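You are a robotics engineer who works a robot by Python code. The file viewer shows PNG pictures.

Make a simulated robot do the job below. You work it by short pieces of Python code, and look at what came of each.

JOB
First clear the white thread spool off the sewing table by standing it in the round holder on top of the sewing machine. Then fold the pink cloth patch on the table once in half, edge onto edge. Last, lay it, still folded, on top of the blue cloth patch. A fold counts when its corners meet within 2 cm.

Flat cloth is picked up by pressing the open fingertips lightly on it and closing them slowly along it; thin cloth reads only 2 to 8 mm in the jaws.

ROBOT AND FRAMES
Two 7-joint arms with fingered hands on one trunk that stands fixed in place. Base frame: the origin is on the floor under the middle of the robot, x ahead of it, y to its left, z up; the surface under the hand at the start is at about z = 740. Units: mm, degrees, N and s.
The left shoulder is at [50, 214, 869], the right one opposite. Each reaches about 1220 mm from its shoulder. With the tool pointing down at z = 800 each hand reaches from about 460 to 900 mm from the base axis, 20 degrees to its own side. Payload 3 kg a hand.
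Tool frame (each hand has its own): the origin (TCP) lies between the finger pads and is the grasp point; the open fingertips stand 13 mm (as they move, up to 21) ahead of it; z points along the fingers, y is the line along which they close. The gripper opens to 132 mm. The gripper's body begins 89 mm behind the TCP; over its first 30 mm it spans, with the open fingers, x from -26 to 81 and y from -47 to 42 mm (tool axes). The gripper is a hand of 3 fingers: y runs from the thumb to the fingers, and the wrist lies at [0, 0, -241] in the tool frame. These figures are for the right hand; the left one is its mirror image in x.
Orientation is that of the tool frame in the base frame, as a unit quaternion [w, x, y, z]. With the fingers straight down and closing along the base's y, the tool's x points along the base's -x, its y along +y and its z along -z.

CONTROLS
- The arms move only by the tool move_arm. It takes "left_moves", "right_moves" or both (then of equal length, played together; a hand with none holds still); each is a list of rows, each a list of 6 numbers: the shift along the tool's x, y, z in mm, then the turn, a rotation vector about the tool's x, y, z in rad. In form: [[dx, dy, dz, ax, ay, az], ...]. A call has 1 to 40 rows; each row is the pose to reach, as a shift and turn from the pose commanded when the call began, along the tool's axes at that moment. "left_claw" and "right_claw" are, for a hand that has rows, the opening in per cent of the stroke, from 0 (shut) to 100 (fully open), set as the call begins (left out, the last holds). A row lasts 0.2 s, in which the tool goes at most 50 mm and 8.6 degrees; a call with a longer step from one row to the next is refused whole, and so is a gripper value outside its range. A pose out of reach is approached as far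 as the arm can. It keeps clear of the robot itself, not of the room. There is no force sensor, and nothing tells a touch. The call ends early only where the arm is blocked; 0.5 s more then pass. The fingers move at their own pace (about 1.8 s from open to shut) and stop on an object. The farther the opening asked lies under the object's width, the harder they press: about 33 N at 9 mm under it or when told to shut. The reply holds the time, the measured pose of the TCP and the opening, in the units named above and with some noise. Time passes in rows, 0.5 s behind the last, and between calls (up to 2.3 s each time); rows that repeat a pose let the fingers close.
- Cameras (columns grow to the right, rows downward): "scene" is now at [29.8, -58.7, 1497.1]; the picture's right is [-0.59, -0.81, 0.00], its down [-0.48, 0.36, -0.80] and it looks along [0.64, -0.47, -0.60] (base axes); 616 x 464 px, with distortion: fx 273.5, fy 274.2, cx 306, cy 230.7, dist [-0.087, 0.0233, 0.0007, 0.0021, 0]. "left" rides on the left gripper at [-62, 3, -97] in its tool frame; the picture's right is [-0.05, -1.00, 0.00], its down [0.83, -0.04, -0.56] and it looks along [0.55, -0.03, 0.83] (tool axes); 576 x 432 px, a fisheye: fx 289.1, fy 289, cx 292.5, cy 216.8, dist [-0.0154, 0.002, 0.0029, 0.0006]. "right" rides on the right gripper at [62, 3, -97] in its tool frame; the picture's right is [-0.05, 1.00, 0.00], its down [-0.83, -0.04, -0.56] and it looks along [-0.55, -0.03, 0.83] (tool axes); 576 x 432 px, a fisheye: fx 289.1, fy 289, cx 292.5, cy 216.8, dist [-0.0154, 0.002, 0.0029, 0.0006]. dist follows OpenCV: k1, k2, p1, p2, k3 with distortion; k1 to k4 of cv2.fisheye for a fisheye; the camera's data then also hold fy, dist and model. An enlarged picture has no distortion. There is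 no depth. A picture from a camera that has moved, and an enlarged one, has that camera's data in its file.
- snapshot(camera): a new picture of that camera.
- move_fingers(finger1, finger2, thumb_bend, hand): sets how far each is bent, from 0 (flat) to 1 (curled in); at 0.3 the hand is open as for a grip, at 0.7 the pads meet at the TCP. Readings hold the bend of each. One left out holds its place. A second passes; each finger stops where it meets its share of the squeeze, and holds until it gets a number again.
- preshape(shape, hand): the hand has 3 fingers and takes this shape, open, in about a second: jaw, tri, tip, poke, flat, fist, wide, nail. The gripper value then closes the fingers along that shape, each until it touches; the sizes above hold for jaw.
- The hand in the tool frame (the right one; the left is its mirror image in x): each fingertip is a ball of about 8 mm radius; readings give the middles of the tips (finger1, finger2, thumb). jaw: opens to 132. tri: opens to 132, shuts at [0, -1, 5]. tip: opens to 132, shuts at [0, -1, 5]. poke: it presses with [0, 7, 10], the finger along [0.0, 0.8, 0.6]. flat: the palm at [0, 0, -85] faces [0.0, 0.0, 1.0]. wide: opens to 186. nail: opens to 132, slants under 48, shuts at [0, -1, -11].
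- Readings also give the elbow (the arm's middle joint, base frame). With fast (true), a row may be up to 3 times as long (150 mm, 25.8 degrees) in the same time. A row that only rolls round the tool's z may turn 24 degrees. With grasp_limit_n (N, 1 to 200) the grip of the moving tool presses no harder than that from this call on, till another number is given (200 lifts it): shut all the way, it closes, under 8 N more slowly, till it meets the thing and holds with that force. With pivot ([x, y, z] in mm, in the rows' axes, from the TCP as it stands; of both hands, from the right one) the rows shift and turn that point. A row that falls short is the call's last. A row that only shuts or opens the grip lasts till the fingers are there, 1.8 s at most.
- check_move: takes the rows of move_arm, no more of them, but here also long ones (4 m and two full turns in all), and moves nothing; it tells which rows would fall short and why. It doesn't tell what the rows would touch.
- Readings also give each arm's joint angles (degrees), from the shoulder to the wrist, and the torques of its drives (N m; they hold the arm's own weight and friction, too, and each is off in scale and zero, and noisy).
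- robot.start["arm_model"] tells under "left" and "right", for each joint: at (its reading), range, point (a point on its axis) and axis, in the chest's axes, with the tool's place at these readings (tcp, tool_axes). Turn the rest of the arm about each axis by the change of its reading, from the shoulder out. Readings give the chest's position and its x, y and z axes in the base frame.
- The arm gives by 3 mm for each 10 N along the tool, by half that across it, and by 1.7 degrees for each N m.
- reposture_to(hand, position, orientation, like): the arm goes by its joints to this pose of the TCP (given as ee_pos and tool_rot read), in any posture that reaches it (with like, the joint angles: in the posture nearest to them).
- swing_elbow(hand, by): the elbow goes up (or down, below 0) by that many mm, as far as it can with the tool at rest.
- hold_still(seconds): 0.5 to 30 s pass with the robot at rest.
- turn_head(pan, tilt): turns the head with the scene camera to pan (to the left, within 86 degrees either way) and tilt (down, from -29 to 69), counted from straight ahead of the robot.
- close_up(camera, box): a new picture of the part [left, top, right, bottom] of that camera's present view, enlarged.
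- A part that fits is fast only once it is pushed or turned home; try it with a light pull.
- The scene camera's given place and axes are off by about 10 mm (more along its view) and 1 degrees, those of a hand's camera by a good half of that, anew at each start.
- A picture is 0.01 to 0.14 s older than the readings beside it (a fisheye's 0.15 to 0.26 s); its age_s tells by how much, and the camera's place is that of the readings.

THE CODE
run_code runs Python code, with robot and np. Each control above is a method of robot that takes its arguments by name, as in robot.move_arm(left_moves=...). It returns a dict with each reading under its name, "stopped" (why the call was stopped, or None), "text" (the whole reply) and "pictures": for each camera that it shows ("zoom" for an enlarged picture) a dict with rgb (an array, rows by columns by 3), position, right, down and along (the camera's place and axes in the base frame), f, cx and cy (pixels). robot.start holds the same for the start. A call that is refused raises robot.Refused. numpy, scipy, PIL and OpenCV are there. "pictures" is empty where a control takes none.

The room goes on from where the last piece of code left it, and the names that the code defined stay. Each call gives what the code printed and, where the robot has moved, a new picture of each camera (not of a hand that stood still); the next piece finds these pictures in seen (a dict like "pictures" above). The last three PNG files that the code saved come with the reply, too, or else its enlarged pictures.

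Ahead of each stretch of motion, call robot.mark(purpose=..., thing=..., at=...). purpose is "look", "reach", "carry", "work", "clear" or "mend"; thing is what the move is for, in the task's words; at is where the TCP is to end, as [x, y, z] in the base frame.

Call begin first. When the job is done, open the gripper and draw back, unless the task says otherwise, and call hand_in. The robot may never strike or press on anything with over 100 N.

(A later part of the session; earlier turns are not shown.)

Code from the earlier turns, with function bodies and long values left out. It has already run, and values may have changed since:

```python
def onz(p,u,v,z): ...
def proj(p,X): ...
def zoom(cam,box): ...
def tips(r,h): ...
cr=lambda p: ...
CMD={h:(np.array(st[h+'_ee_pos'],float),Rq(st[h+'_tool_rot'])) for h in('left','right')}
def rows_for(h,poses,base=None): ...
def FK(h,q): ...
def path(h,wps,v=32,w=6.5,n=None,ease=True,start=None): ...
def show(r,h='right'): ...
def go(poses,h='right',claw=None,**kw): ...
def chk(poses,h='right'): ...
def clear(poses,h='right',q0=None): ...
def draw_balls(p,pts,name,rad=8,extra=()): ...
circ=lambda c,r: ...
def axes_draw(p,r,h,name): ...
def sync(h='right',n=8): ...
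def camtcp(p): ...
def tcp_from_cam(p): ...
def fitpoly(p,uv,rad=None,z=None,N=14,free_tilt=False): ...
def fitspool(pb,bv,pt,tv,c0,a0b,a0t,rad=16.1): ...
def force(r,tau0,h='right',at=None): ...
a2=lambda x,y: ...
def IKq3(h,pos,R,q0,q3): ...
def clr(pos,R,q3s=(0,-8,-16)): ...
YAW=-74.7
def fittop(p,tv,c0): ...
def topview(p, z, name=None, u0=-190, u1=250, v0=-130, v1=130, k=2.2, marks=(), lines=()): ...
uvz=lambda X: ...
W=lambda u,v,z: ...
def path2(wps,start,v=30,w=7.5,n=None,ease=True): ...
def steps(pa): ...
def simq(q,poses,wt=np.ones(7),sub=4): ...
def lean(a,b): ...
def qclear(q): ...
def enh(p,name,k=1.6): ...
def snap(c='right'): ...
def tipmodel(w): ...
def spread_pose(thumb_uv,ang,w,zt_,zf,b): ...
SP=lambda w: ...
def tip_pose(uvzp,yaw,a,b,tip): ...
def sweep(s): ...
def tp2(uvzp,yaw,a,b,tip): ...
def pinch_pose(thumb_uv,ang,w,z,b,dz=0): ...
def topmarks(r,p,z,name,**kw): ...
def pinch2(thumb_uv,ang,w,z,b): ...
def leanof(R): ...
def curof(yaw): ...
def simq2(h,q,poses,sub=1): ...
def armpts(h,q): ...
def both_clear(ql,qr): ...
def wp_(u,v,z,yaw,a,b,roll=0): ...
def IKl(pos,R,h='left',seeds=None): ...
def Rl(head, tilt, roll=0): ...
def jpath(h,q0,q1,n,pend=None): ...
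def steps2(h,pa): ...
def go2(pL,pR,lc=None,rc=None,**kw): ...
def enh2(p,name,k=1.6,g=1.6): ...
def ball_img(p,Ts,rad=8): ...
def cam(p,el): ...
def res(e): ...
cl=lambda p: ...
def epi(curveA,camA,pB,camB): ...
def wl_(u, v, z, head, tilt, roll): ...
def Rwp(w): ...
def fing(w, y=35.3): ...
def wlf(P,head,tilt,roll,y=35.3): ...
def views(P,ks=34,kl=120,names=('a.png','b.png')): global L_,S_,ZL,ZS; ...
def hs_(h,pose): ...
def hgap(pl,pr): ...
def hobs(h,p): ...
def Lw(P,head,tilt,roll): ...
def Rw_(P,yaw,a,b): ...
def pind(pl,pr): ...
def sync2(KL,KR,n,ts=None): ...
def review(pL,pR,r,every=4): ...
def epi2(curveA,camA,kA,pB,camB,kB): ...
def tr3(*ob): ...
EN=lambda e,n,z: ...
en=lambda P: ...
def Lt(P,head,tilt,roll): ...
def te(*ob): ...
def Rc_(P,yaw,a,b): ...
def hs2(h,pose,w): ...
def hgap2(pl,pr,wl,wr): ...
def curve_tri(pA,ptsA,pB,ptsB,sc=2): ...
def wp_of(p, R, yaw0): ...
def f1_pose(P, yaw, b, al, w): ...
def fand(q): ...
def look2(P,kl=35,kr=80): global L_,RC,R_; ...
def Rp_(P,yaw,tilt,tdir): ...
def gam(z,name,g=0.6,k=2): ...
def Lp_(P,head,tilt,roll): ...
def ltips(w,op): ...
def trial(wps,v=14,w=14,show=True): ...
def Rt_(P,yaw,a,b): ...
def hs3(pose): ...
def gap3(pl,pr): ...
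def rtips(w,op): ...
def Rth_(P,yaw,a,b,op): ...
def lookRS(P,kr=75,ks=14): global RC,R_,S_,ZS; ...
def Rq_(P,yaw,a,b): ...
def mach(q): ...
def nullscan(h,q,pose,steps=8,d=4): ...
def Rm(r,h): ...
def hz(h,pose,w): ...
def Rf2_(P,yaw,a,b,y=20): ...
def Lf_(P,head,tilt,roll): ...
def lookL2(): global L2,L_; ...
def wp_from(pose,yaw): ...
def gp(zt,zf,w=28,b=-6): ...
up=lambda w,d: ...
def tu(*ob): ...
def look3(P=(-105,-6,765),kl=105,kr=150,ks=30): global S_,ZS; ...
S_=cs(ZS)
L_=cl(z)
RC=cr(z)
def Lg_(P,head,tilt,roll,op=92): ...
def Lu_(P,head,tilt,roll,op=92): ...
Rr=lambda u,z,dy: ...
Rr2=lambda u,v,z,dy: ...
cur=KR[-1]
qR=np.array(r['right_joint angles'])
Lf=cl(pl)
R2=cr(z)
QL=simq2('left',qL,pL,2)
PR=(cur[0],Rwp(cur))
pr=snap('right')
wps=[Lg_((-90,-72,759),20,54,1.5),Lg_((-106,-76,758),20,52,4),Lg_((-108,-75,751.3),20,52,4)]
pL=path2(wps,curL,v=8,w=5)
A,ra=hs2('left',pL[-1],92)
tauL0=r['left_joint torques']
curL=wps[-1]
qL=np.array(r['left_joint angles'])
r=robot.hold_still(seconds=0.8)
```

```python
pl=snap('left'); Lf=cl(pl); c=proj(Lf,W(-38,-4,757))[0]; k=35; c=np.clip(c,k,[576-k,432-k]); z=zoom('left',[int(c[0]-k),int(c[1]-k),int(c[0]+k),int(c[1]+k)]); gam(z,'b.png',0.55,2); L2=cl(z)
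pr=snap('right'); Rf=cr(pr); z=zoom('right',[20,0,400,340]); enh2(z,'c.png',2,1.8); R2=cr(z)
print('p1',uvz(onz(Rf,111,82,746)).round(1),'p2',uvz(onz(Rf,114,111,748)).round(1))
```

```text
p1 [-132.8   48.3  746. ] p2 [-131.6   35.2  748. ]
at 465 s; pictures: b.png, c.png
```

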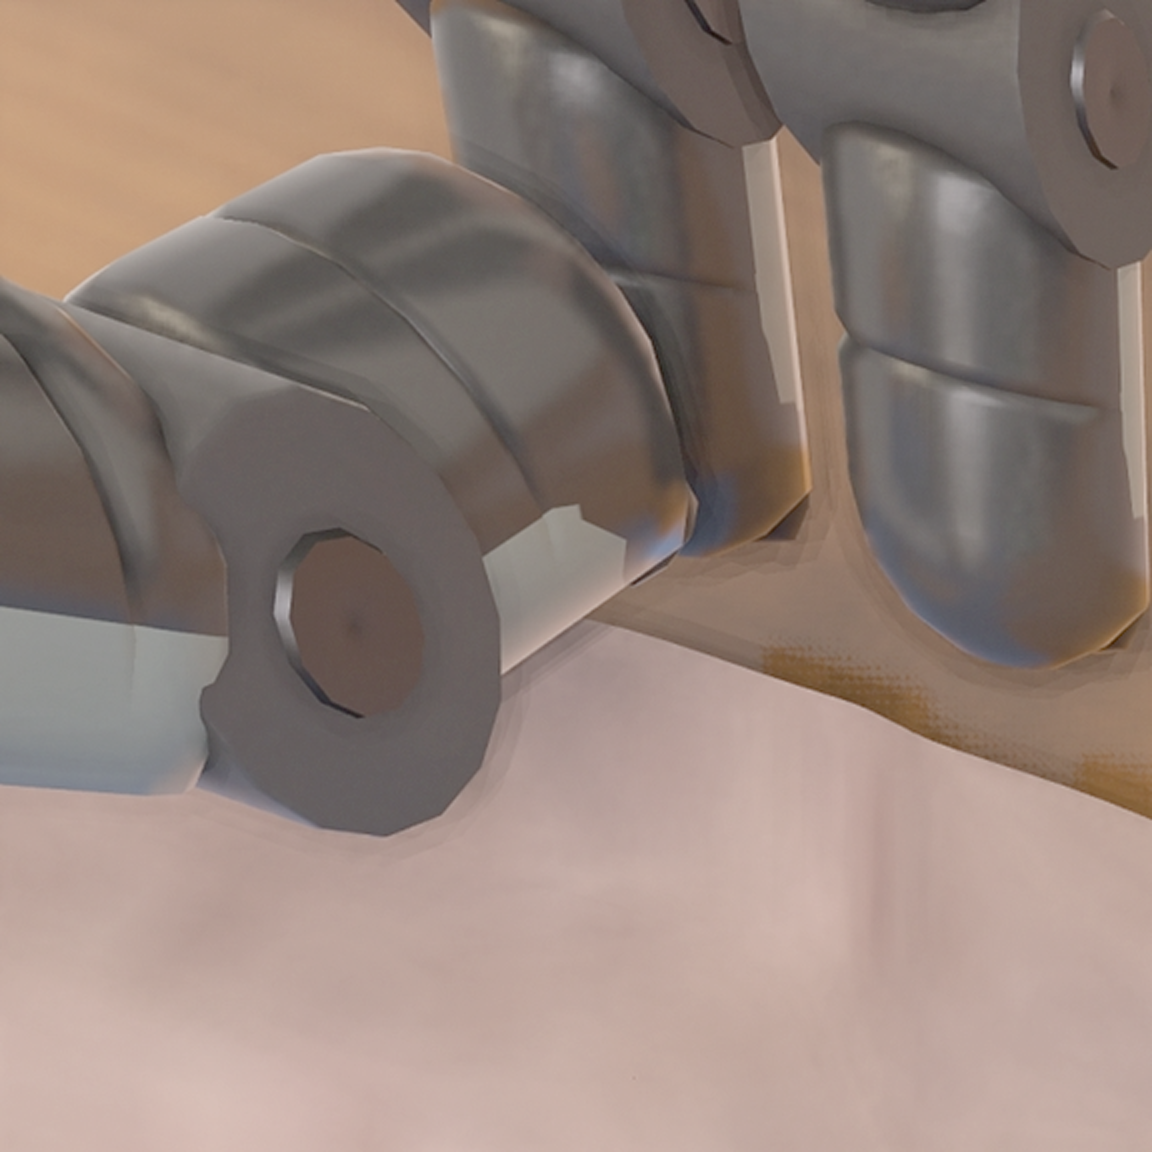

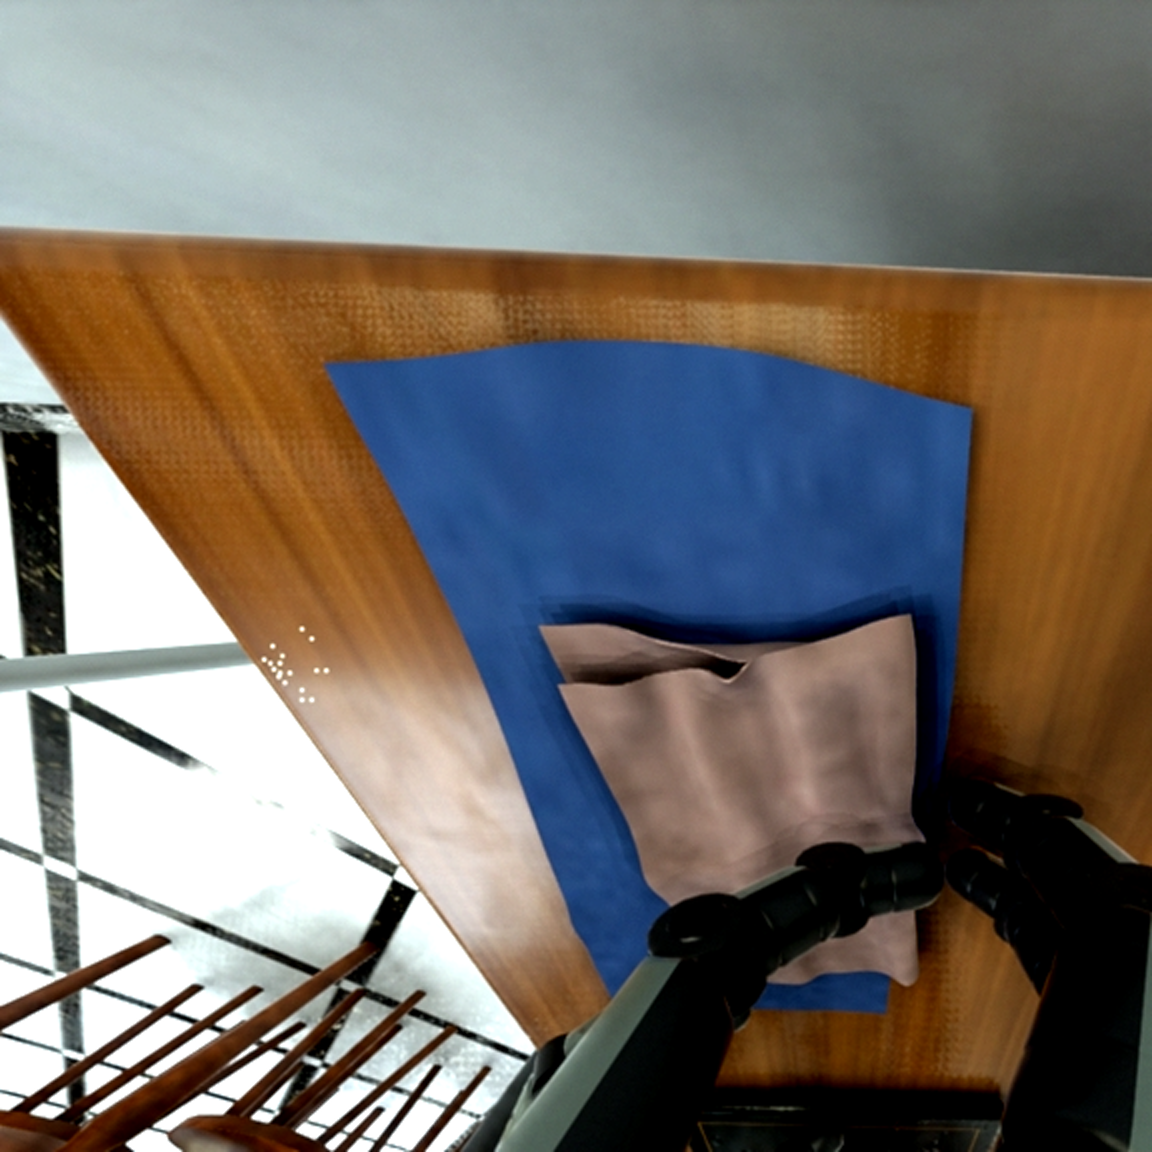

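```python
KR=[cur,(W(-58,-4,785),YAW+6,0,0,0),(W(-58,0,820),YAW+6,0,0,0),(W(-58,6,850),YAW+6,0,0,0)]
KL=[curL,up(curL,0.01),Lg_((-111,-75,778),20,52,4),Lg_((-128,-78,815),20,50,4)]
pL,pR=sync2(KL,KR,10,[0,1,2,3])
print(steps2('left',pL),steps2('right',pR))
QL=simq2('left',qL,pL); QR=simq2('right',qR,pR)
for a,b,pl,pr in list(zip(QL,QR,pL,pR))[::3]:
    print(both_clear(a,b),mach(b),fand(a),uvz(pl[0]).round(),uvz(pr[0]).round())
print(robot.check_move(left_moves=rows_for('left',pL),right_moves=rows_for('right',pR))['text'])
```

```text
(np.float64(13.999202300014819), np.float64(0.8261412862605999)) (np.float64(13.235375586980854), np.float64(1.5033316896438422e-14))
L [-58, 20, 25, 19, 91, 5, -43] mach 167 spool 377 umax -219 vmax -172 zmin 878 | R [4, 27, 2, 3, 0, 29, 61] mach 166 spool 213 umax -58 vmax -4 zmin 944 | LR 214 (166, 213) 288 [ -85. -123.  766.] [-58.  -4. 763.]
L [-58, 20, 25, 19, 91, 5, -43] mach 167 spool 377 umax -219 vmax -172 zmin 879 | R [4, 26, 1, 3, -1, 30, 61] mach 178 spool 216 umax -58 vmax -4 zmin 971 | LR 219 (177, 216) 288 [ -85. -123.  767.] [-58.  -4. 789.]
L [-55, 18, 23, 20, 90, 4, -41] mach 173 spool 370 umax -224 vmax -172 zmin 912 | R [4, 27, 1, 0, 0, 33, 62] mach 184 spool 215 umax -58 vmax 1 zmin 1008 | LR 208 (184, 214) 283 [ -90. -123.  800.] [-58.   1. 827.]
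L [-47, 17, 17, 21, 90, 4, -35] mach 186 spool 366 umax -235 vmax -173 zmin 946 | R [4, 28, 1, -3, 0, 36, 62] mach 174 spool 208 umax -58 vmax 6 zmin 1031 | LR 186 (174, 207) 274 [-104. -126.  830.] [-58.   6. 850.]
every row is in reach
left fingertips at the last pose, as now bent (base frame): [[753.0, -264.0, 832.0], [743.0, -253.0, 813.0], [662.0, -325.0, 829.0]]
right fingertips at the last pose, as now bent (base frame): [[869.0, -333.0, 845.0], [847.0, -342.0, 845.0], [851.0, -319.0, 862.0]]
at 465 s; pictures: scene
```

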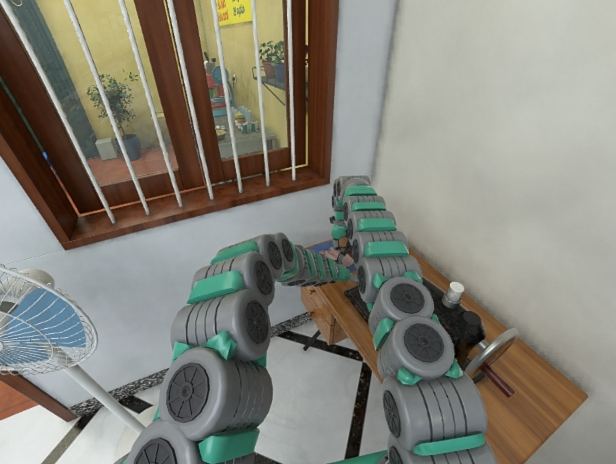

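```python
robot.mark(purpose="clear",thing="pink cloth patch",at=W(-58,6,850).tolist())
r=go2(pL,pR)
cur=KR[-1]; curL=KL[-1]; qL=np.array(r['left_joint angles']); qR=np.array(r['right_joint angles']); PL=pL[-1]
```

```text
left t 467.7 uvz [-107.  -125.9  828.3] cmd [-104.2 -125.8  829.9] w 91.9 bend [0.42, 0.42, 0.42] tips [[-12.9, 54.4, 4.6], [12.4, 54.3, 4.8], [0.6, -54.7, 3.9]] 
  q [-46.8, 17.0, 17.2, 21.3, 93.3, 3.6, -38.9] tau [0.83, -24.5, -2.16, -2.95, 0.07, 0.34, -0.05]
right t 467.7 uvz [-58.6   7.  852.2] cmd [-58.   6. 850.] w 14.0 bend [0.5, 0.5, 1.0] tips [[12.4, 40.6, 5.0], [-11.5, 41.1, 5.4], [0.1, 21.5, -11.9]] 
  q [4.0, 28.0, 1.4, -3.0, -0.4, 36.0, 61.9] tau [0.12, -27.5, -0.23, 3.83, 0.03, -1.62, 0.01]
at 468 s; pictures: scene, right, left
```

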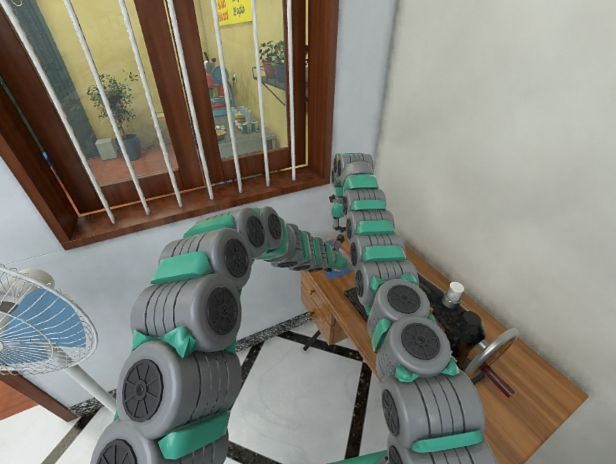

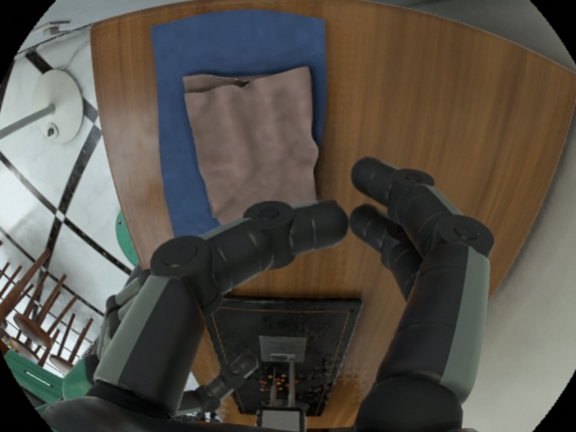

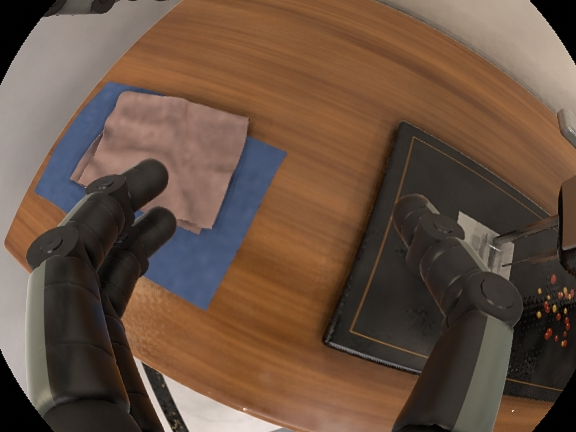

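```python
look3((-85,-10,746),150,150,30)
```

```text
at 468 s; pictures: b.png, c.png, a.png
```

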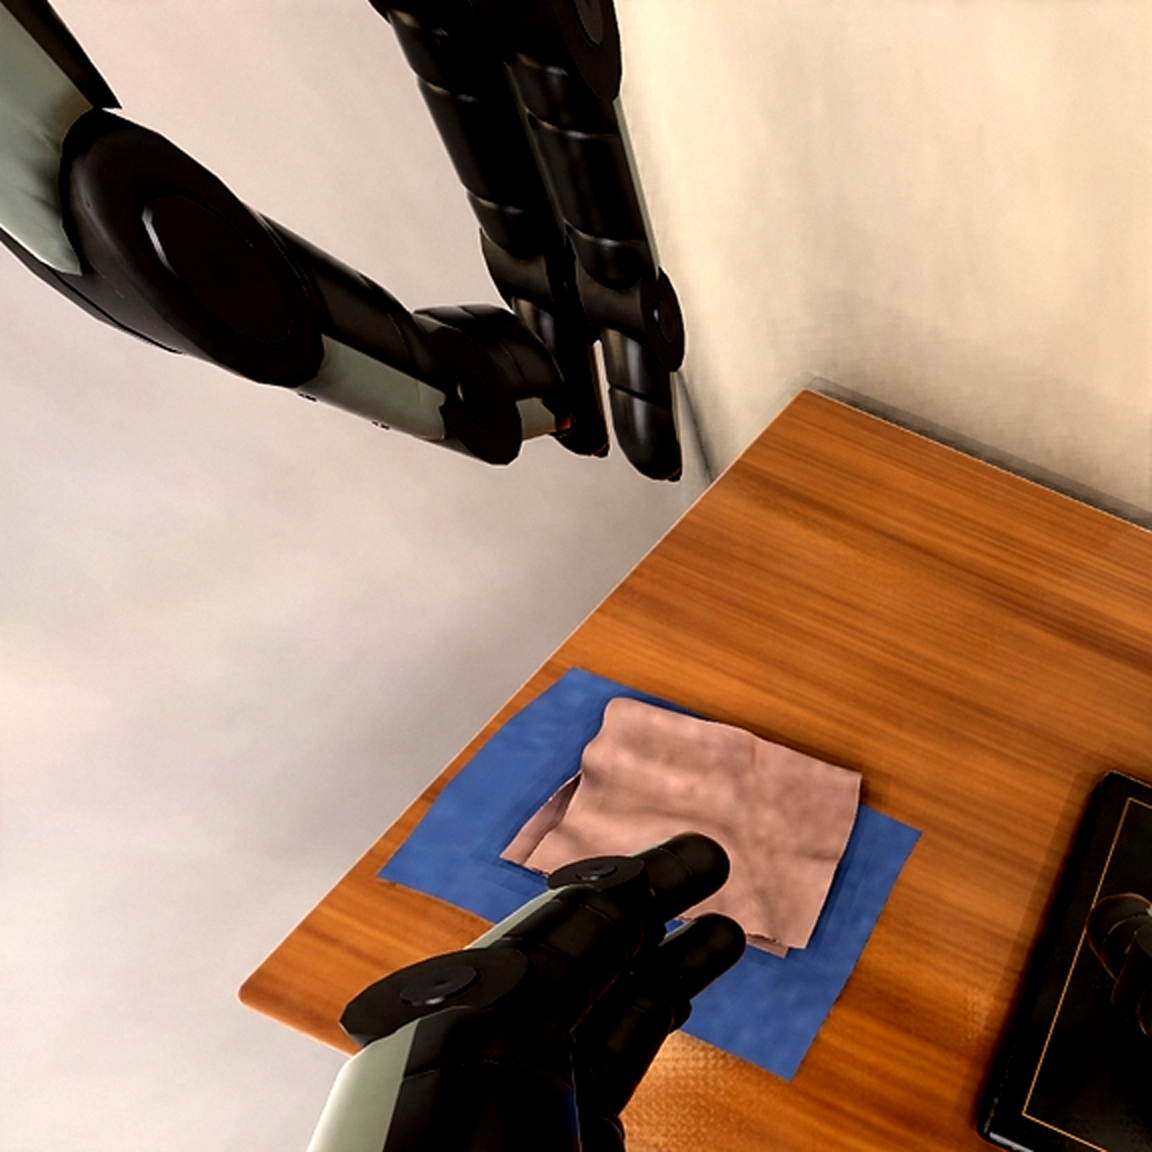

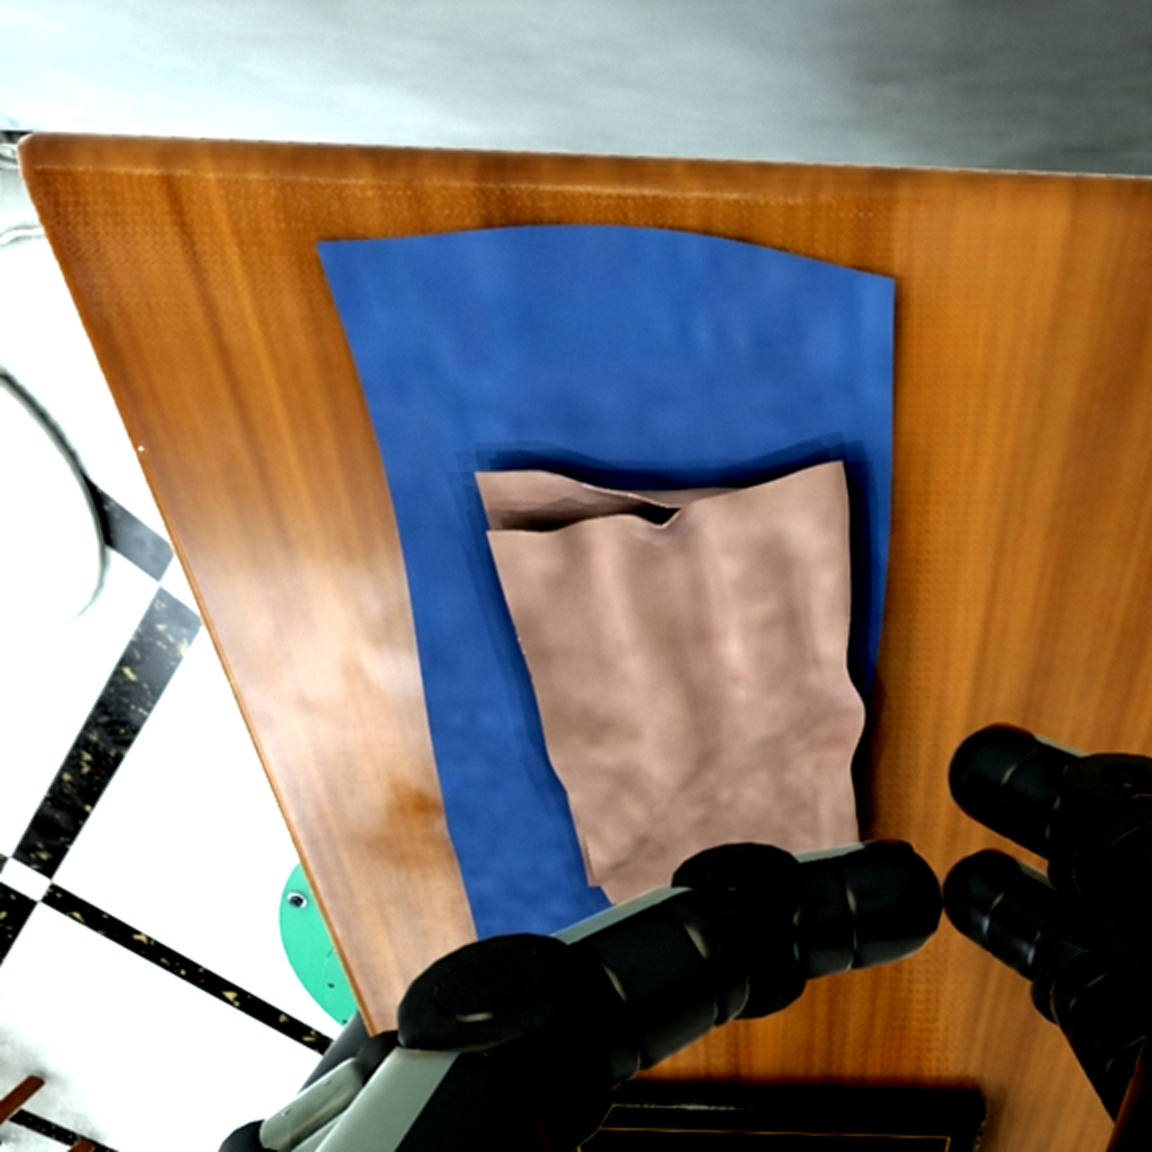

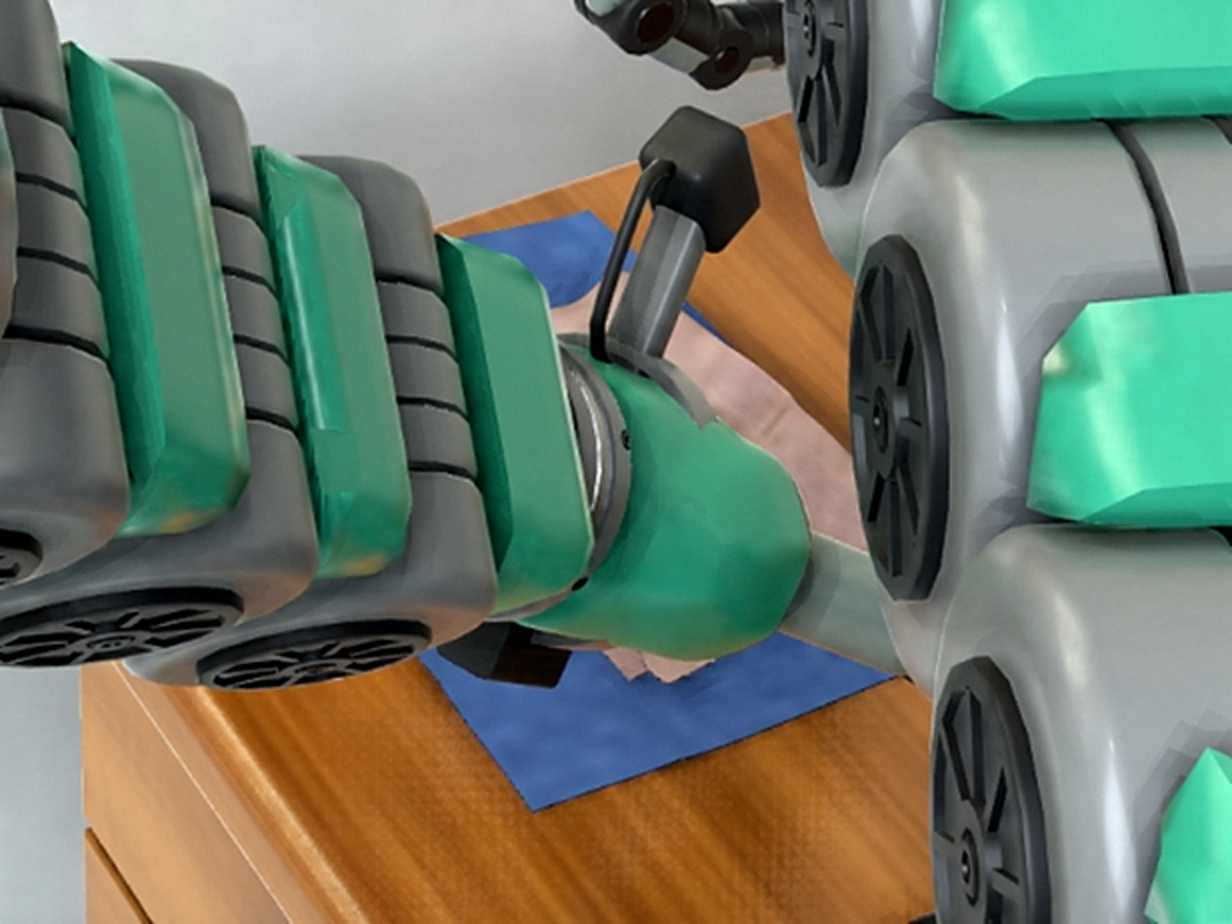

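```python
h=lambda x,y:(x/2,y/2)
P={}
P['p1']=tu((L_,*h(500,857)),(RC,*h(475,472)))
P['p2']=tu((L_,*h(524,866)),(RC,*h(487,532)))
P['p4']=tu((L_,*h(785,958)),(RC,*h(589,886)))
P['p3']=tu((L_,*h(806,947)),(S_,*h(666,684)))
P['p4s']=tu((L_,*h(785,958)),(S_,*h(630,681)))
P['crease_far']=tu((L_,*h(612,699)),(RC,*h(843,462)))
P['b1']=tu((L_,*h(378,878)),(RC,*h(318,241)))
P['b2']=tu((L_,*h(572,668)),(RC,*h(894,279)))
P['b3']=tu((L_,*h(790,1080)),(S_,*h(533,811)))
P['b4']=tu((L_,*h(922,833)),(S_,*h(896,678)))
for k,v in P.items(): print(k,v)
print('far',np.linalg.norm(P['p1'][0]-P['p2'][0]),'near',np.linalg.norm(P['p3'][0]-P['p4s'][0]))
for z in (744,748):
    print(z,[uvz(onz(L_,*h(*p),z)).round(1).tolist() for p in [(500,857),(524,866),(785,958),(806,947),(861,773),(612,699),(860,806)]])
```

```text
p1 (array([-133.3,   49.1,  749.3]), [1.6, 1.6])
p2 (array([-132.3,   36.3,  751.1]), [1.8, 1.8])
p4 (array([-120.2,  -76.1,  741.1]), [1.5, 1.5])
p3 (array([-113.1,  -81.3,  740.8]), [0.2, 0.2])
p4s (array([-121. ,  -75.9,  740.5]), [0.8, 0.8])
crease_far (array([-45. ,  56.7, 751.4]), [1.5, 1.5])
b1 (array([-161.8,   90.7,  743.2]), [1.8, 1.8])
b2 (array([-36.1,  90.9, 745.4]), [0.6, 0.6])
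b3 (array([-164.6, -103.1,  740. ]), [1.2, 1.2])
b4 (array([ -49.1, -103.4,  741.8]), [9.3, 9.3])
far 12.964567096513495 near 9.573922915921141
744 [[-134.5, 55.5, 744.0], [-133.6, 44.1, 744.0], [-121.9, -76.4, 744.0], [-113.8, -82.1, 744.0], [-23.2, -63.2, 744.0], [-42.5, 65.0, 744.0], [-40.2, -71.2, 744.0]]
748 [[-134.7, 51.4, 748.0], [-133.8, 40.3, 748.0], [-122.3, -77.7, 748.0], [-114.3, -83.2, 748.0], [-25.7, -64.7, 748.0], [-44.6, 60.8, 748.0], [-42.3, -72.6, 748.0]]
at 468 s; pictures: none, as the robot has not moved
```

```python
KR=[cur,(W(-80,14,890),YAW+6,4,YAW+70,0),(W(-120,15,925),YAW+6,10,YAW+70,0)]
KL=[curL,wl_(-180,-118,862,20,43,2),wl_(-260,-120,885,20,35,1)]
pL,pR=sync2(KL,KR,9,[0,1,2])
print(steps2('left',pL),steps2('right',pR))
QL=simq2('left',qL,pL); QR=simq2('right',qR,pR)
for a,b,pl,pr in list(zip(QL,QR,pL,pR))[::2]:
    print(both_clear(a,b),mach(b),fand(a),uvz(pl[0]).round(),uvz(pr[0]).round(), hgap2(pl,pr,132,132))
print(robot.check_move(left_moves=rows_for('left',pL),right_moves=rows_for('right',pR))['text'])
```

```text
(np.float64(22.634427227148294), np.float64(2.19881956634167)) (np.float64(14.691425933026492), np.float64(1.6636478595555715))
L [-44, 17, 14, 22, 93, 4, -35] mach 192 spool 370 umax -241 vmax -172 zmin 951 | R [4, 28, 1, -3, 0, 36, 62] mach 179 spool 211 umax -60 vmax 6 zmin 1035 | LR 188 (178, 210) 270 [-111. -125.  833.] [-59.   7. 854.] (12, (3, 9))
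L [-33, 16, 5, 23, 88, 5, -22] mach 222 spool 389 umax -271 vmax -165 zmin 976 | R [3, 26, 1, 0, -1, 34, 63] mach 209 spool 226 umax -72 vmax 5 zmin 1056 | LR 208 (209, 225) 259 [-149. -120.  850.] [-69.  11. 874.] (14, (3, 9))
L [-23, 14, -2, 24, 81, 7, -8] mach 256 spool 412 umax -305 vmax -159 zmin 1000 | R [2, 24, 1, 2, -1, 32, 64] mach 244 spool 246 umax -89 vmax 1 zmin 1074 | LR 228 (244, 246) 248 [-191. -118.  866.] [-84.  15. 895.] (30, (3, 9))
L [-17, 13, -8, 24, 75, 9, 2] mach 291 spool 435 umax -338 vmax -156 zmin 1022 | R [2, 21, 1, 5, -1, 29, 66] mach 284 spool 272 umax -113 vmax -8 zmin 1080 | LR 245 (284, 271) 242 [-234. -118.  879.] [-105.   16.  914.] (48, (3, 9))
L [-13, 12, -10, 24, 72, 11, 7] mach 311 spool 450 umax -358 vmax -156 zmin 1034 | R [1, 20, 0, 7, -1, 27, 67] mach 292 spool 288 umax -131 vmax -15 zmin 1083 | LR 251 (291, 287) 241 [-260. -120.  885.] [-120.   15.  925.] (58, (3, 9))
every row is in reach
left fingertips at the last pose, as now bent (base frame): [[719.0, -115.0, 887.0], [707.0, -99.0, 873.0], [625.0, -171.0, 882.0]]
right fingertips at the last pose, as now bent (base frame): [[862.0, -271.0, 925.0], [840.0, -280.0, 922.0], [841.0, -256.0, 939.0]]
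at 468 s; pictures: scene
```

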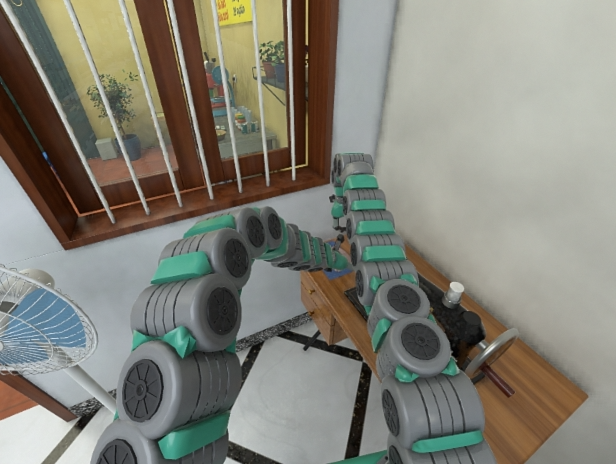

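```python
KR=[cur,(W(-58,16,878),YAW+6,3,YAW+80,0),(W(-85,22,930),YAW+6,10,YAW+75,0)]
KL=[curL,wl_(-190,-124,860,20,43,2),wl_(-265,-122,885,20,35,1)]
pL,pR=sync2(KL,KR,9,[0,1,2])
print(steps2('left',pL),steps2('right',pR))
QL=simq2('left',qL,pL); QR=simq2('right',qR,pR)
print(hgap2(CMD['left'],CMD['right'],92,60))
for a,b,pl,pr in list(zip(QL,QR,pL,pR)):
    print(both_clear(a,b),mach(b),fand(a),uvz(pl[0]).round(),uvz(pr[0]).round(), hgap2(pl,pr,132,132))
print(robot.check_move(left_moves=rows_for('left',pL),right_moves=rows_for('right',pR))['text'])
```

```text
(np.float64(24.79930402290003), np.float64(2.19881956634167)) (np.float64(16.93734663600905), np.float64(2.0069373731512195))
(33, (3, 9))
L [-44, 17, 15, 22, 93, 4, -36] mach 192 spool 370 umax -242 vmax -173 zmin 951 | R [4, 28, 1, -4, 0, 37, 62] mach 169 spool 206 umax -58 vmax 7 zmin 1033 | LR 184 (169, 206) 271 [-113. -126.  833.] [-58.   7. 852.] (12, (3, 9))
L [-40, 16, 12, 23, 91, 4, -33] mach 209 spool 379 umax -259 vmax -171 zmin 962 | R [6, 29, 1, -5, 0, 38, 62] mach 159 spool 199 umax -57 vmax 8 zmin 1038 | LR 186 (158, 198) 267 [-133. -125.  840.] [-57.  11. 857.] (15, (3, 9))
L [-34, 15, 8, 23, 89, 5, -27] mach 227 spool 390 umax -279 vmax -169 zmin 974 | R [6, 30, 0, -7, 0, 39, 63] mach 152 spool 195 umax -58 vmax 9 zmin 1045 | LR 190 (151, 194) 261 [-157. -125.  848.] [-57.  14. 864.] (28, (3, 9))
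L [-29, 15, 3, 24, 86, 6, -19] mach 245 spool 402 umax -297 vmax -167 zmin 987 | R [6, 30, 0, -8, 1, 39, 63] mach 148 spool 194 umax -59 vmax 8 zmin 1052 | LR 195 (148, 193) 256 [-179. -124.  856.] [-57.  16. 873.] (45, (3, 9))
L [-25, 14, 0, 24, 82, 7, -12] mach 262 spool 414 umax -315 vmax -165 zmin 998 | R [6, 31, 0, -10, 1, 41, 63] mach 139 spool 192 umax -61 vmax 5 zmin 1037 | LR 197 (139, 192) 251 [-201. -124.  864.] [-59.  16. 883.] (61, (3, 10))
L [-21, 13, -4, 25, 79, 8, -6] mach 280 spool 426 umax -331 vmax -163 zmin 1010 | R [6, 32, 0, -12, 1, 42, 63] mach 133 spool 193 umax -68 vmax 2 zmin 1025 | LR 201 (133, 193) 247 [-222. -123.  871.] [-65.  18. 896.] (74, (3, 10))
L [-17, 12, -7, 25, 76, 9, -1] mach 296 spool 438 umax -346 vmax -161 zmin 1021 | R [5, 33, 0, -14, 1, 43, 64] mach 132 spool 196 umax -78 vmax -3 zmin 1015 | LR 206 (131, 195) 244 [-242. -123.  877.] [-73.  20. 910.] (86, (3, 10))
L [-14, 12, -9, 25, 74, 10, 4] mach 309 spool 448 umax -358 vmax -158 zmin 1030 | R [5, 33, 0, -15, 1, 44, 65] mach 132 spool 199 umax -89 vmax -7 zmin 1007 | LR 210 (132, 199) 243 [-258. -122.  883.] [-81.  21. 924.] (95, (3, 10))
L [-13, 12, -10, 25, 73, 11, 5] mach 315 spool 452 umax -363 vmax -158 zmin 1034 | R [5, 34, 0, -16, 1, 45, 65] mach 133 spool 201 umax -93 vmax -8 zmin 1005 | LR 211 (133, 200) 242 [-265. -122.  885.] [-85.  22. 930.] (98, (3, 10))
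every row is in reach
left fingertips at the last pose, as now bent (base frame): [[716.0, -111.0, 887.0], [704.0, -95.0, 873.0], [622.0, -167.0, 882.0]]
right fingertips at the last pose, as now bent (base frame): [[878.0, -303.0, 930.0], [856.0, -311.0, 926.0], [857.0, -288.0, 943.0]]
at 468 s; pictures: scene
```

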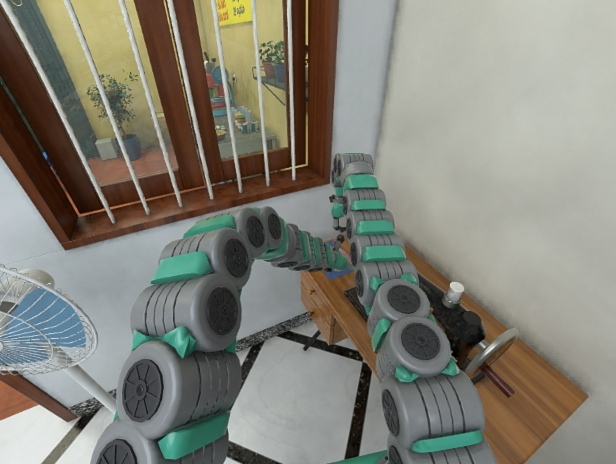

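```python
KR=[cur,(W(-76,10,885),YAW+6,4,YAW+70,0),(W(-115,12,925),YAW+6,10,YAW+70,0)]
pL,pR=sync2(KL,KR,9,[0,1,2])
print(steps2('left',pL),steps2('right',pR))
QL=simq2('left',qL,pL)
for q0 in (qR,qR+np.array([0,3,0,-6,0,3,0])):
    QR=simq2('right',q0,pR)
    for i,(a,b,pl,pr) in enumerate(zip(QL,QR,pL,pR)):
        print(b.round().tolist(),mach(b),hgap2(pl,pr,min(132,92+15*(i+1)),min(132,60+15*(i+1))))
    print()
```

```text
(np.float64(24.79930402290003), np.float64(2.19881956634167)) (np.float64(15.576209430690357), np.float64(1.6636478595555715))
[4.0, 28.0, 1.0, -2.0, -0.0, 35.0, 62.0] (180, 211) (27, (3, 9))
[4.0, 27.0, 1.0, -1.0, -0.0, 34.0, 62.0] (194, 218) (25, (3, 9))
[3.0, 26.0, 1.0, 0.0, -1.0, 33.0, 62.0] (211, 227) (29, (3, 9))
[3.0, 25.0, 1.0, 2.0, -1.0, 32.0, 63.0] (228, 237) (35, (3, 9))
[3.0, 24.0, 1.0, 3.0, -1.0, 31.0, 63.0] (245, 247) (42, (3, 9))
[2.0, 22.0, 1.0, 4.0, -1.0, 30.0, 64.0] (264, 259) (52, (3, 9))
[2.0, 21.0, 1.0, 6.0, -1.0, 28.0, 65.0] (283, 272) (60, (3, 9))
[1.0, 20.0, 1.0, 7.0, -1.0, 27.0, 66.0] (287, 283) (65, (3, 9))
[1.0, 20.0, 0.0, 8.0, -1.0, 27.0, 67.0] (288, 287) (67, (3, 9))

[4.0, 32.0, 2.0, -9.0, 0.0, 41.0, 62.0] (134, 197) (27, (3, 9))
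[4.0, 32.0, 2.0, -11.0, 0.0, 42.0, 62.0] (131, 198) (25, (3, 9))
[3.0, 33.0, 2.0, -12.0, 1.0, 43.0, 63.0] (129, 199) (29, (3, 9))
[3.0, 33.0, 2.0, -13.0, 1.0, 43.0, 63.0] (128, 202) (35, (3, 9))
[3.0, 34.0, 1.0, -15.0, 1.0, 44.0, 64.0] (129, 204) (42, (3, 9))
[2.0, 34.0, 1.0, -16.0, 1.0, 45.0, 64.0] (130, 208) (52, (3, 9))
[2.0, 35.0, 1.0, -17.0, 1.0, 46.0, 65.0] (134, 214) (60, (3, 9))
[1.0, 35.0, 1.0, -19.0, 0.0, 47.0, 66.0] (138, 219) (65, (3, 9))
[1.0, 35.0, 1.0, -19.0, 0.0, 47.0, 66.0] (140, 221) (67, (3, 9))
at 468 s; pictures: none, as the robot has not moved
```

```python
robot.mark(purpose="clear",thing="pink cloth patch",at=W(-115,12,925).tolist())
r=go2(pL,pR,lc=100,rc=100)
cur=KR[-1]; curL=KL[-1]; qL=np.array(r['left_joint angles']); qR=np.array(r['right_joint angles']); PL=pL[-1]
print(both_clear(qL,qR))
```

```text
left t 470.1 uvz [-266.6 -121.5  883.5] cmd [-265. -122.  885.] w 132.1 bend [0.3, 0.3, 0.29] tips [[-12.2, 73.4, 6.1], [11.3, 74.4, 5.2], [0.5, -74.9, 3.7]] 
  q [-13.8, 11.6, -9.5, 24.6, 72.2, 10.3, 5.3] tau [0.23, -21.46, 1.68, -3.28, 0.5, -0.21, 0.06]
right t 470.1 uvz [-115.6   13.   923.7] cmd [-115.   12.  925.] w 131.7 bend [0.3, 0.3, 0.3] tips [[12.4, 73.8, 5.3], [-11.7, 74.4, 5.1], [-0.2, -75.1, 4.6]] 
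  q [1.0, 20.0, 0.6, 7.4, -1.2, 26.8, 66.8] tau [-0.44, -22.38, -0.37, -3.95, 0.05, -0.28, -0.01]
L [-14, 12, -10, 25, 72, 10, 5] mach 315 spool 451 umax -363 vmax -158 zmin 1034 | R [1, 20, 1, 7, -1, 27, 67] mach 290 spool 287 umax -126 vmax -16 zmin 1083 | LR 256
at 470 s; pictures: scene, right, left
```

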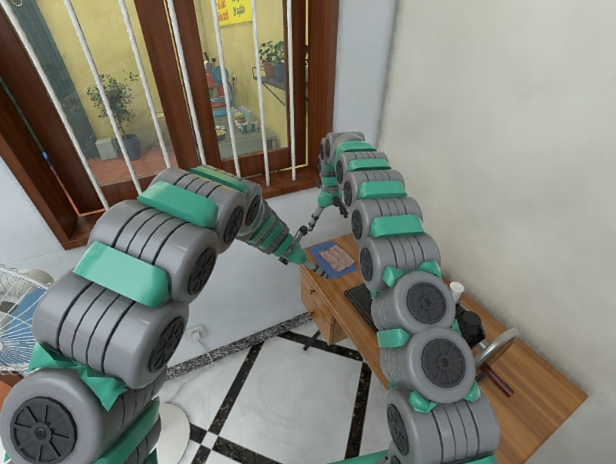

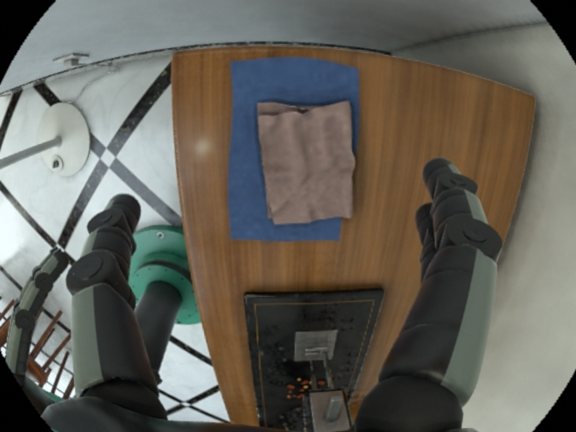

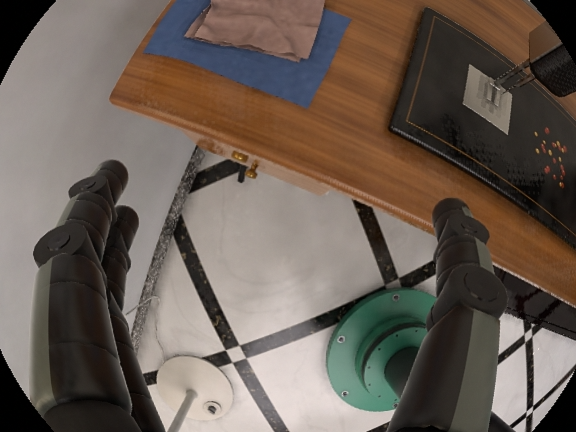

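```python
look3((-85,-10,746),90,110,26)
```

```text
at 470 s; pictures: b.png, c.png, a.png
```

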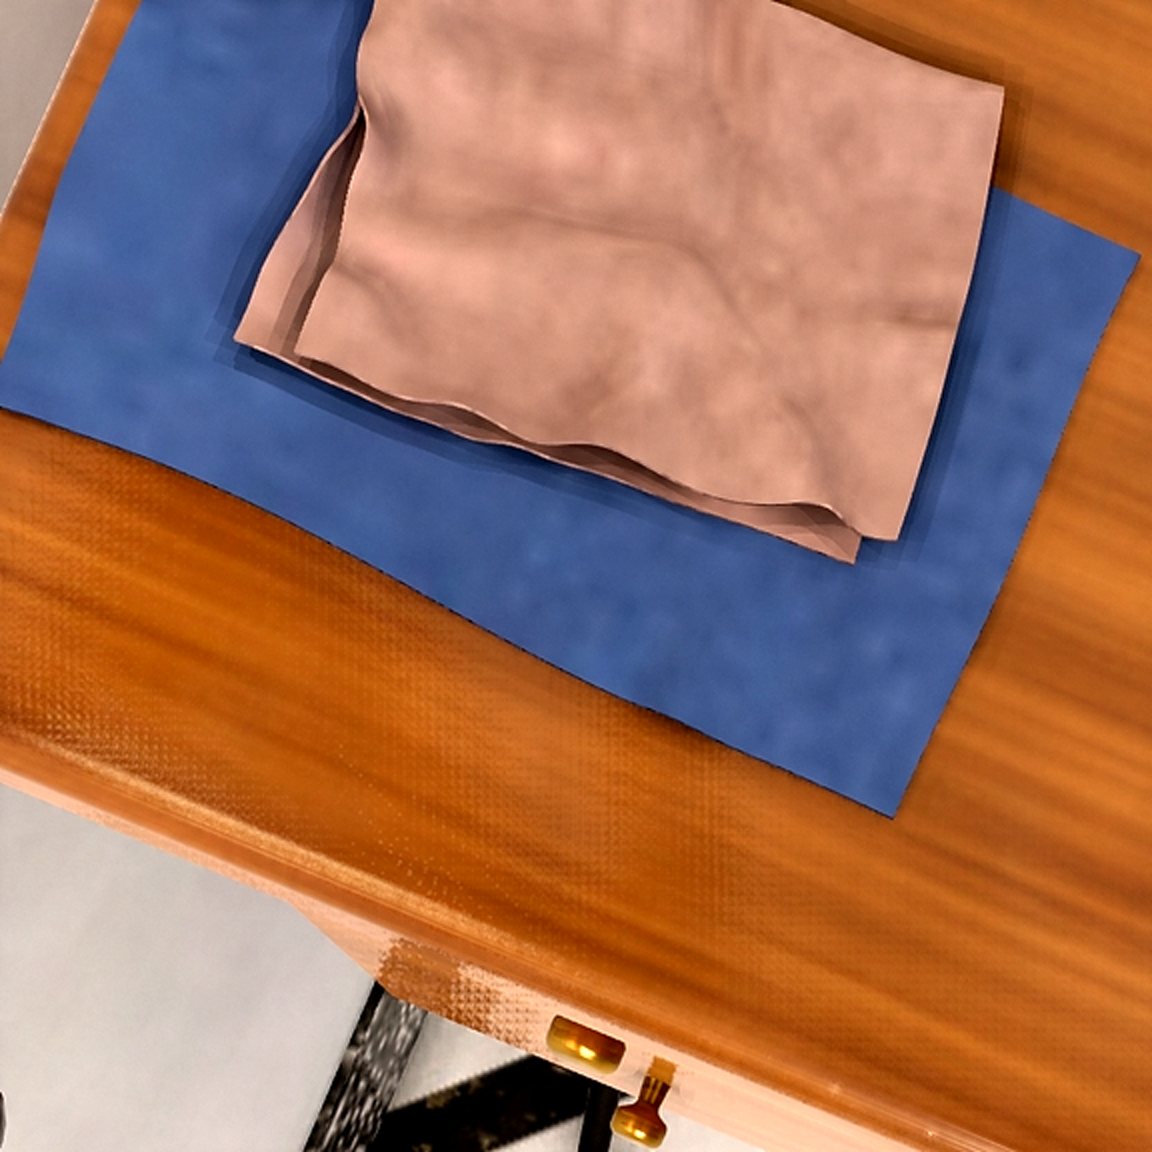

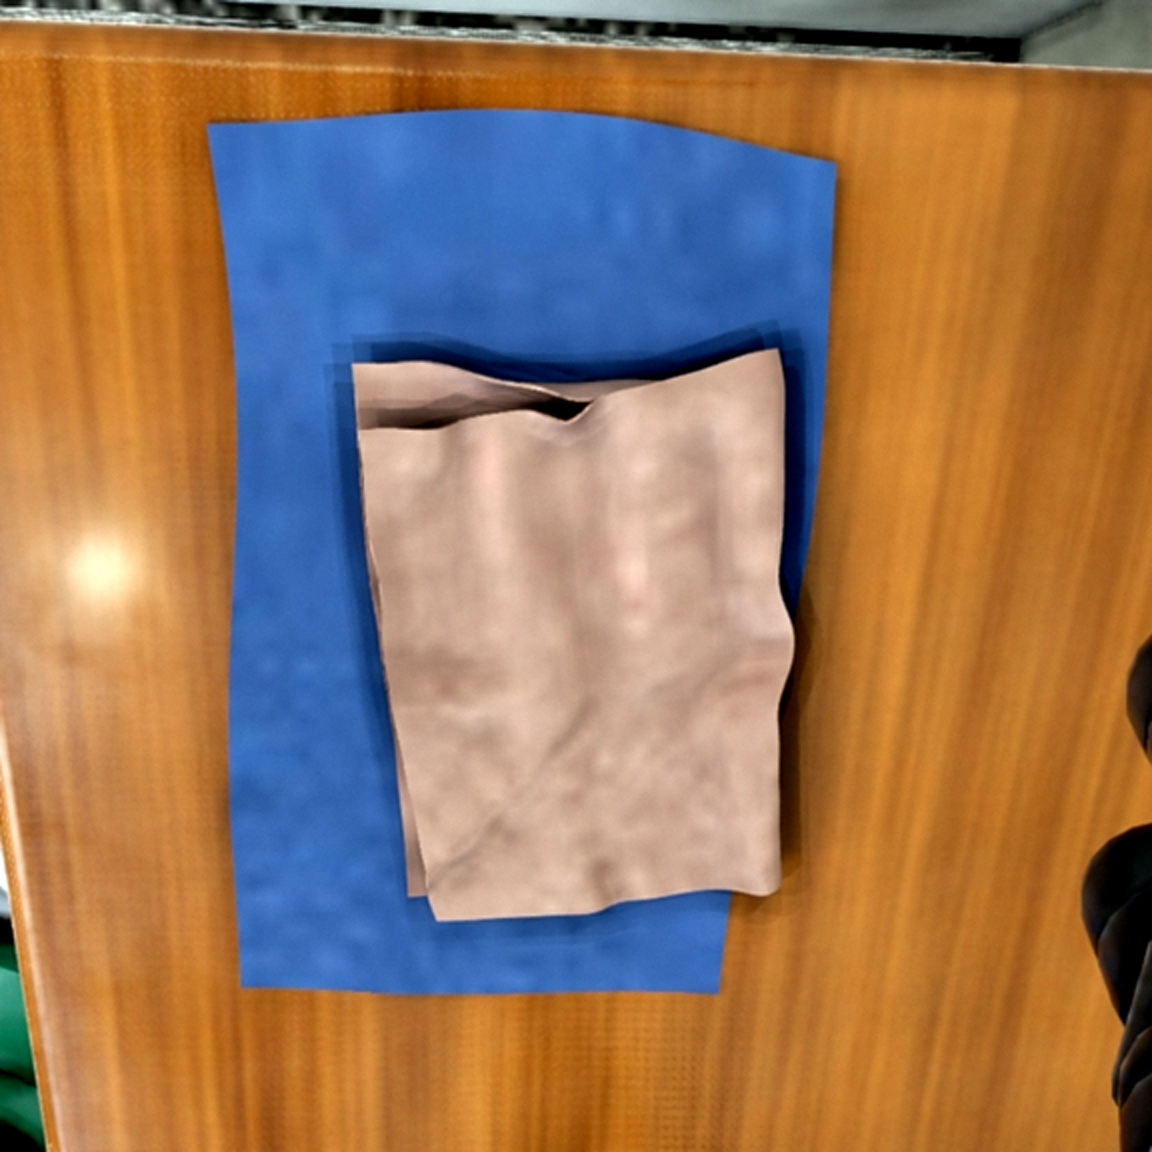

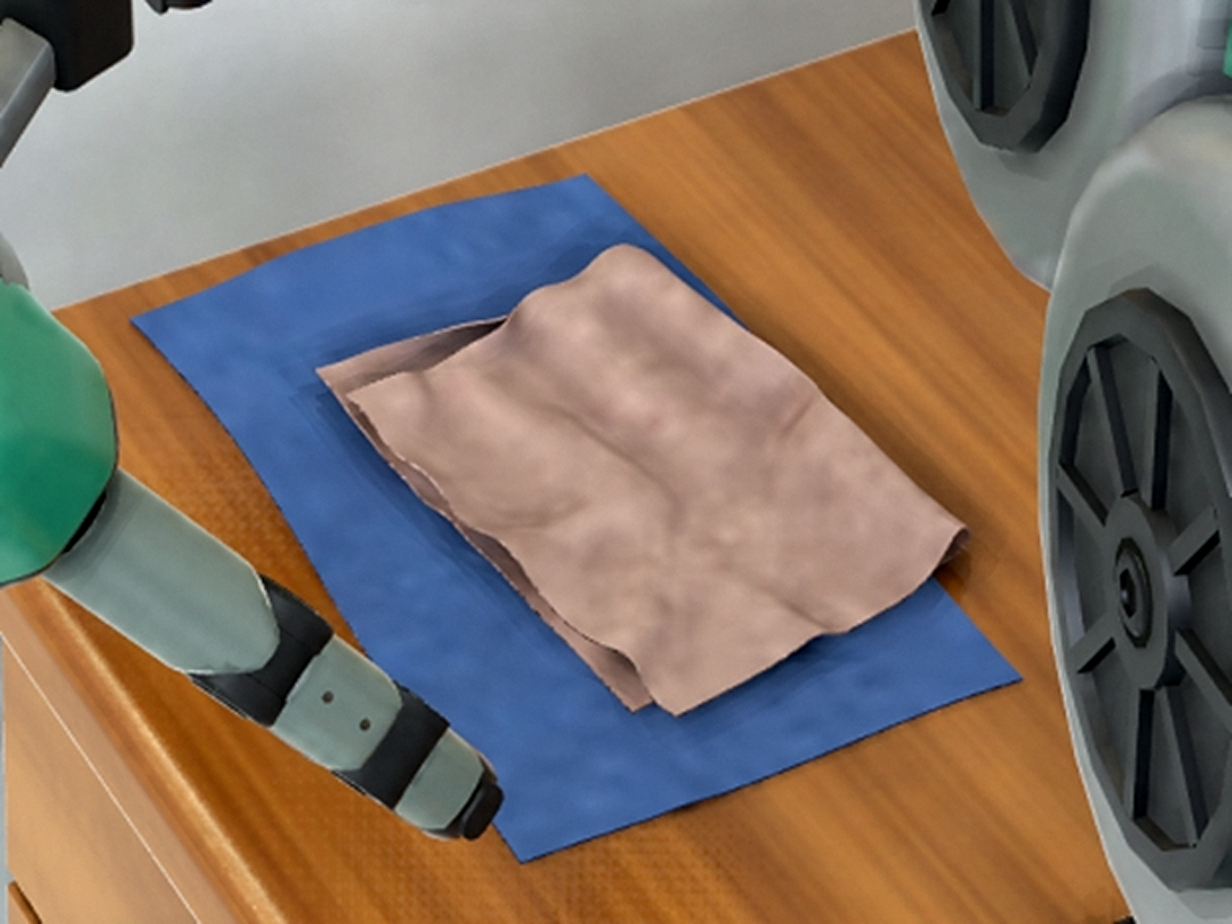

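```python
P={}
P['p1']=tu((L_,*h(234,340)),(RC,*h(353,364)),(S_,*h(316,369)))
P['p2']=tu((L_,*h(296,353)),(RC,*h(359,429)),(S_,*h(349,394)))
P['p4']=tu((L_,*h(854,564)),(RC,*h(408,896)),(S_,*h(636,711)))
P['p3']=tu((L_,*h(896,541)),(RC,*h(437,921)),(S_,*h(677,717)))
P['crease_near']=tu((L_,*h(1003,88)),(RC,*h(778,890)),(S_,*h(967,528)))
P['b3']=tu((L_,*h(893,818)),(RC,*h(241,987)),(S_,*h(522,863)))
P['b4']=tu((L_,*h(1140,256)),(RC,*h(718,993)),(S_,*h(1021,680)))
for k,v in P.items(): print(k,v)
print('far',np.linalg.norm(P['p1'][0]-P['p2'][0]),'near',np.linalg.norm(P['p3'][0]-P['p4'][0]))
Z=zoom('scene',[420,268,500,328]); enh2(Z,'a.png',2)
```

```text
p1 (array([-133.7,   48.5,  749.2]), [2.0, 0.9, 2.1])
p2 (array([-132. ,   35.8,  750.8]), [1.9, 0.5, 1.9])
p4 (array([-119.5,  -76.8,  742.3]), [1.1, 0.5, 1.0])
p3 (array([-112.3,  -83. ,  743.2]), [1.2, 0.8, 1.4])
crease_near (array([-27.6, -67.9, 753.4]), [1.5, 0.4, 1.8])
b3 (array([-163.2, -104.5,  740.9]), [1.1, 1.1, 1.1])
b4 (array([ -35.8, -104.5,  741.4]), [1.4, 0.4, 1.7])
far 12.912784362793323 near 9.544108130150256
at 470 s; pictures: a.png
```

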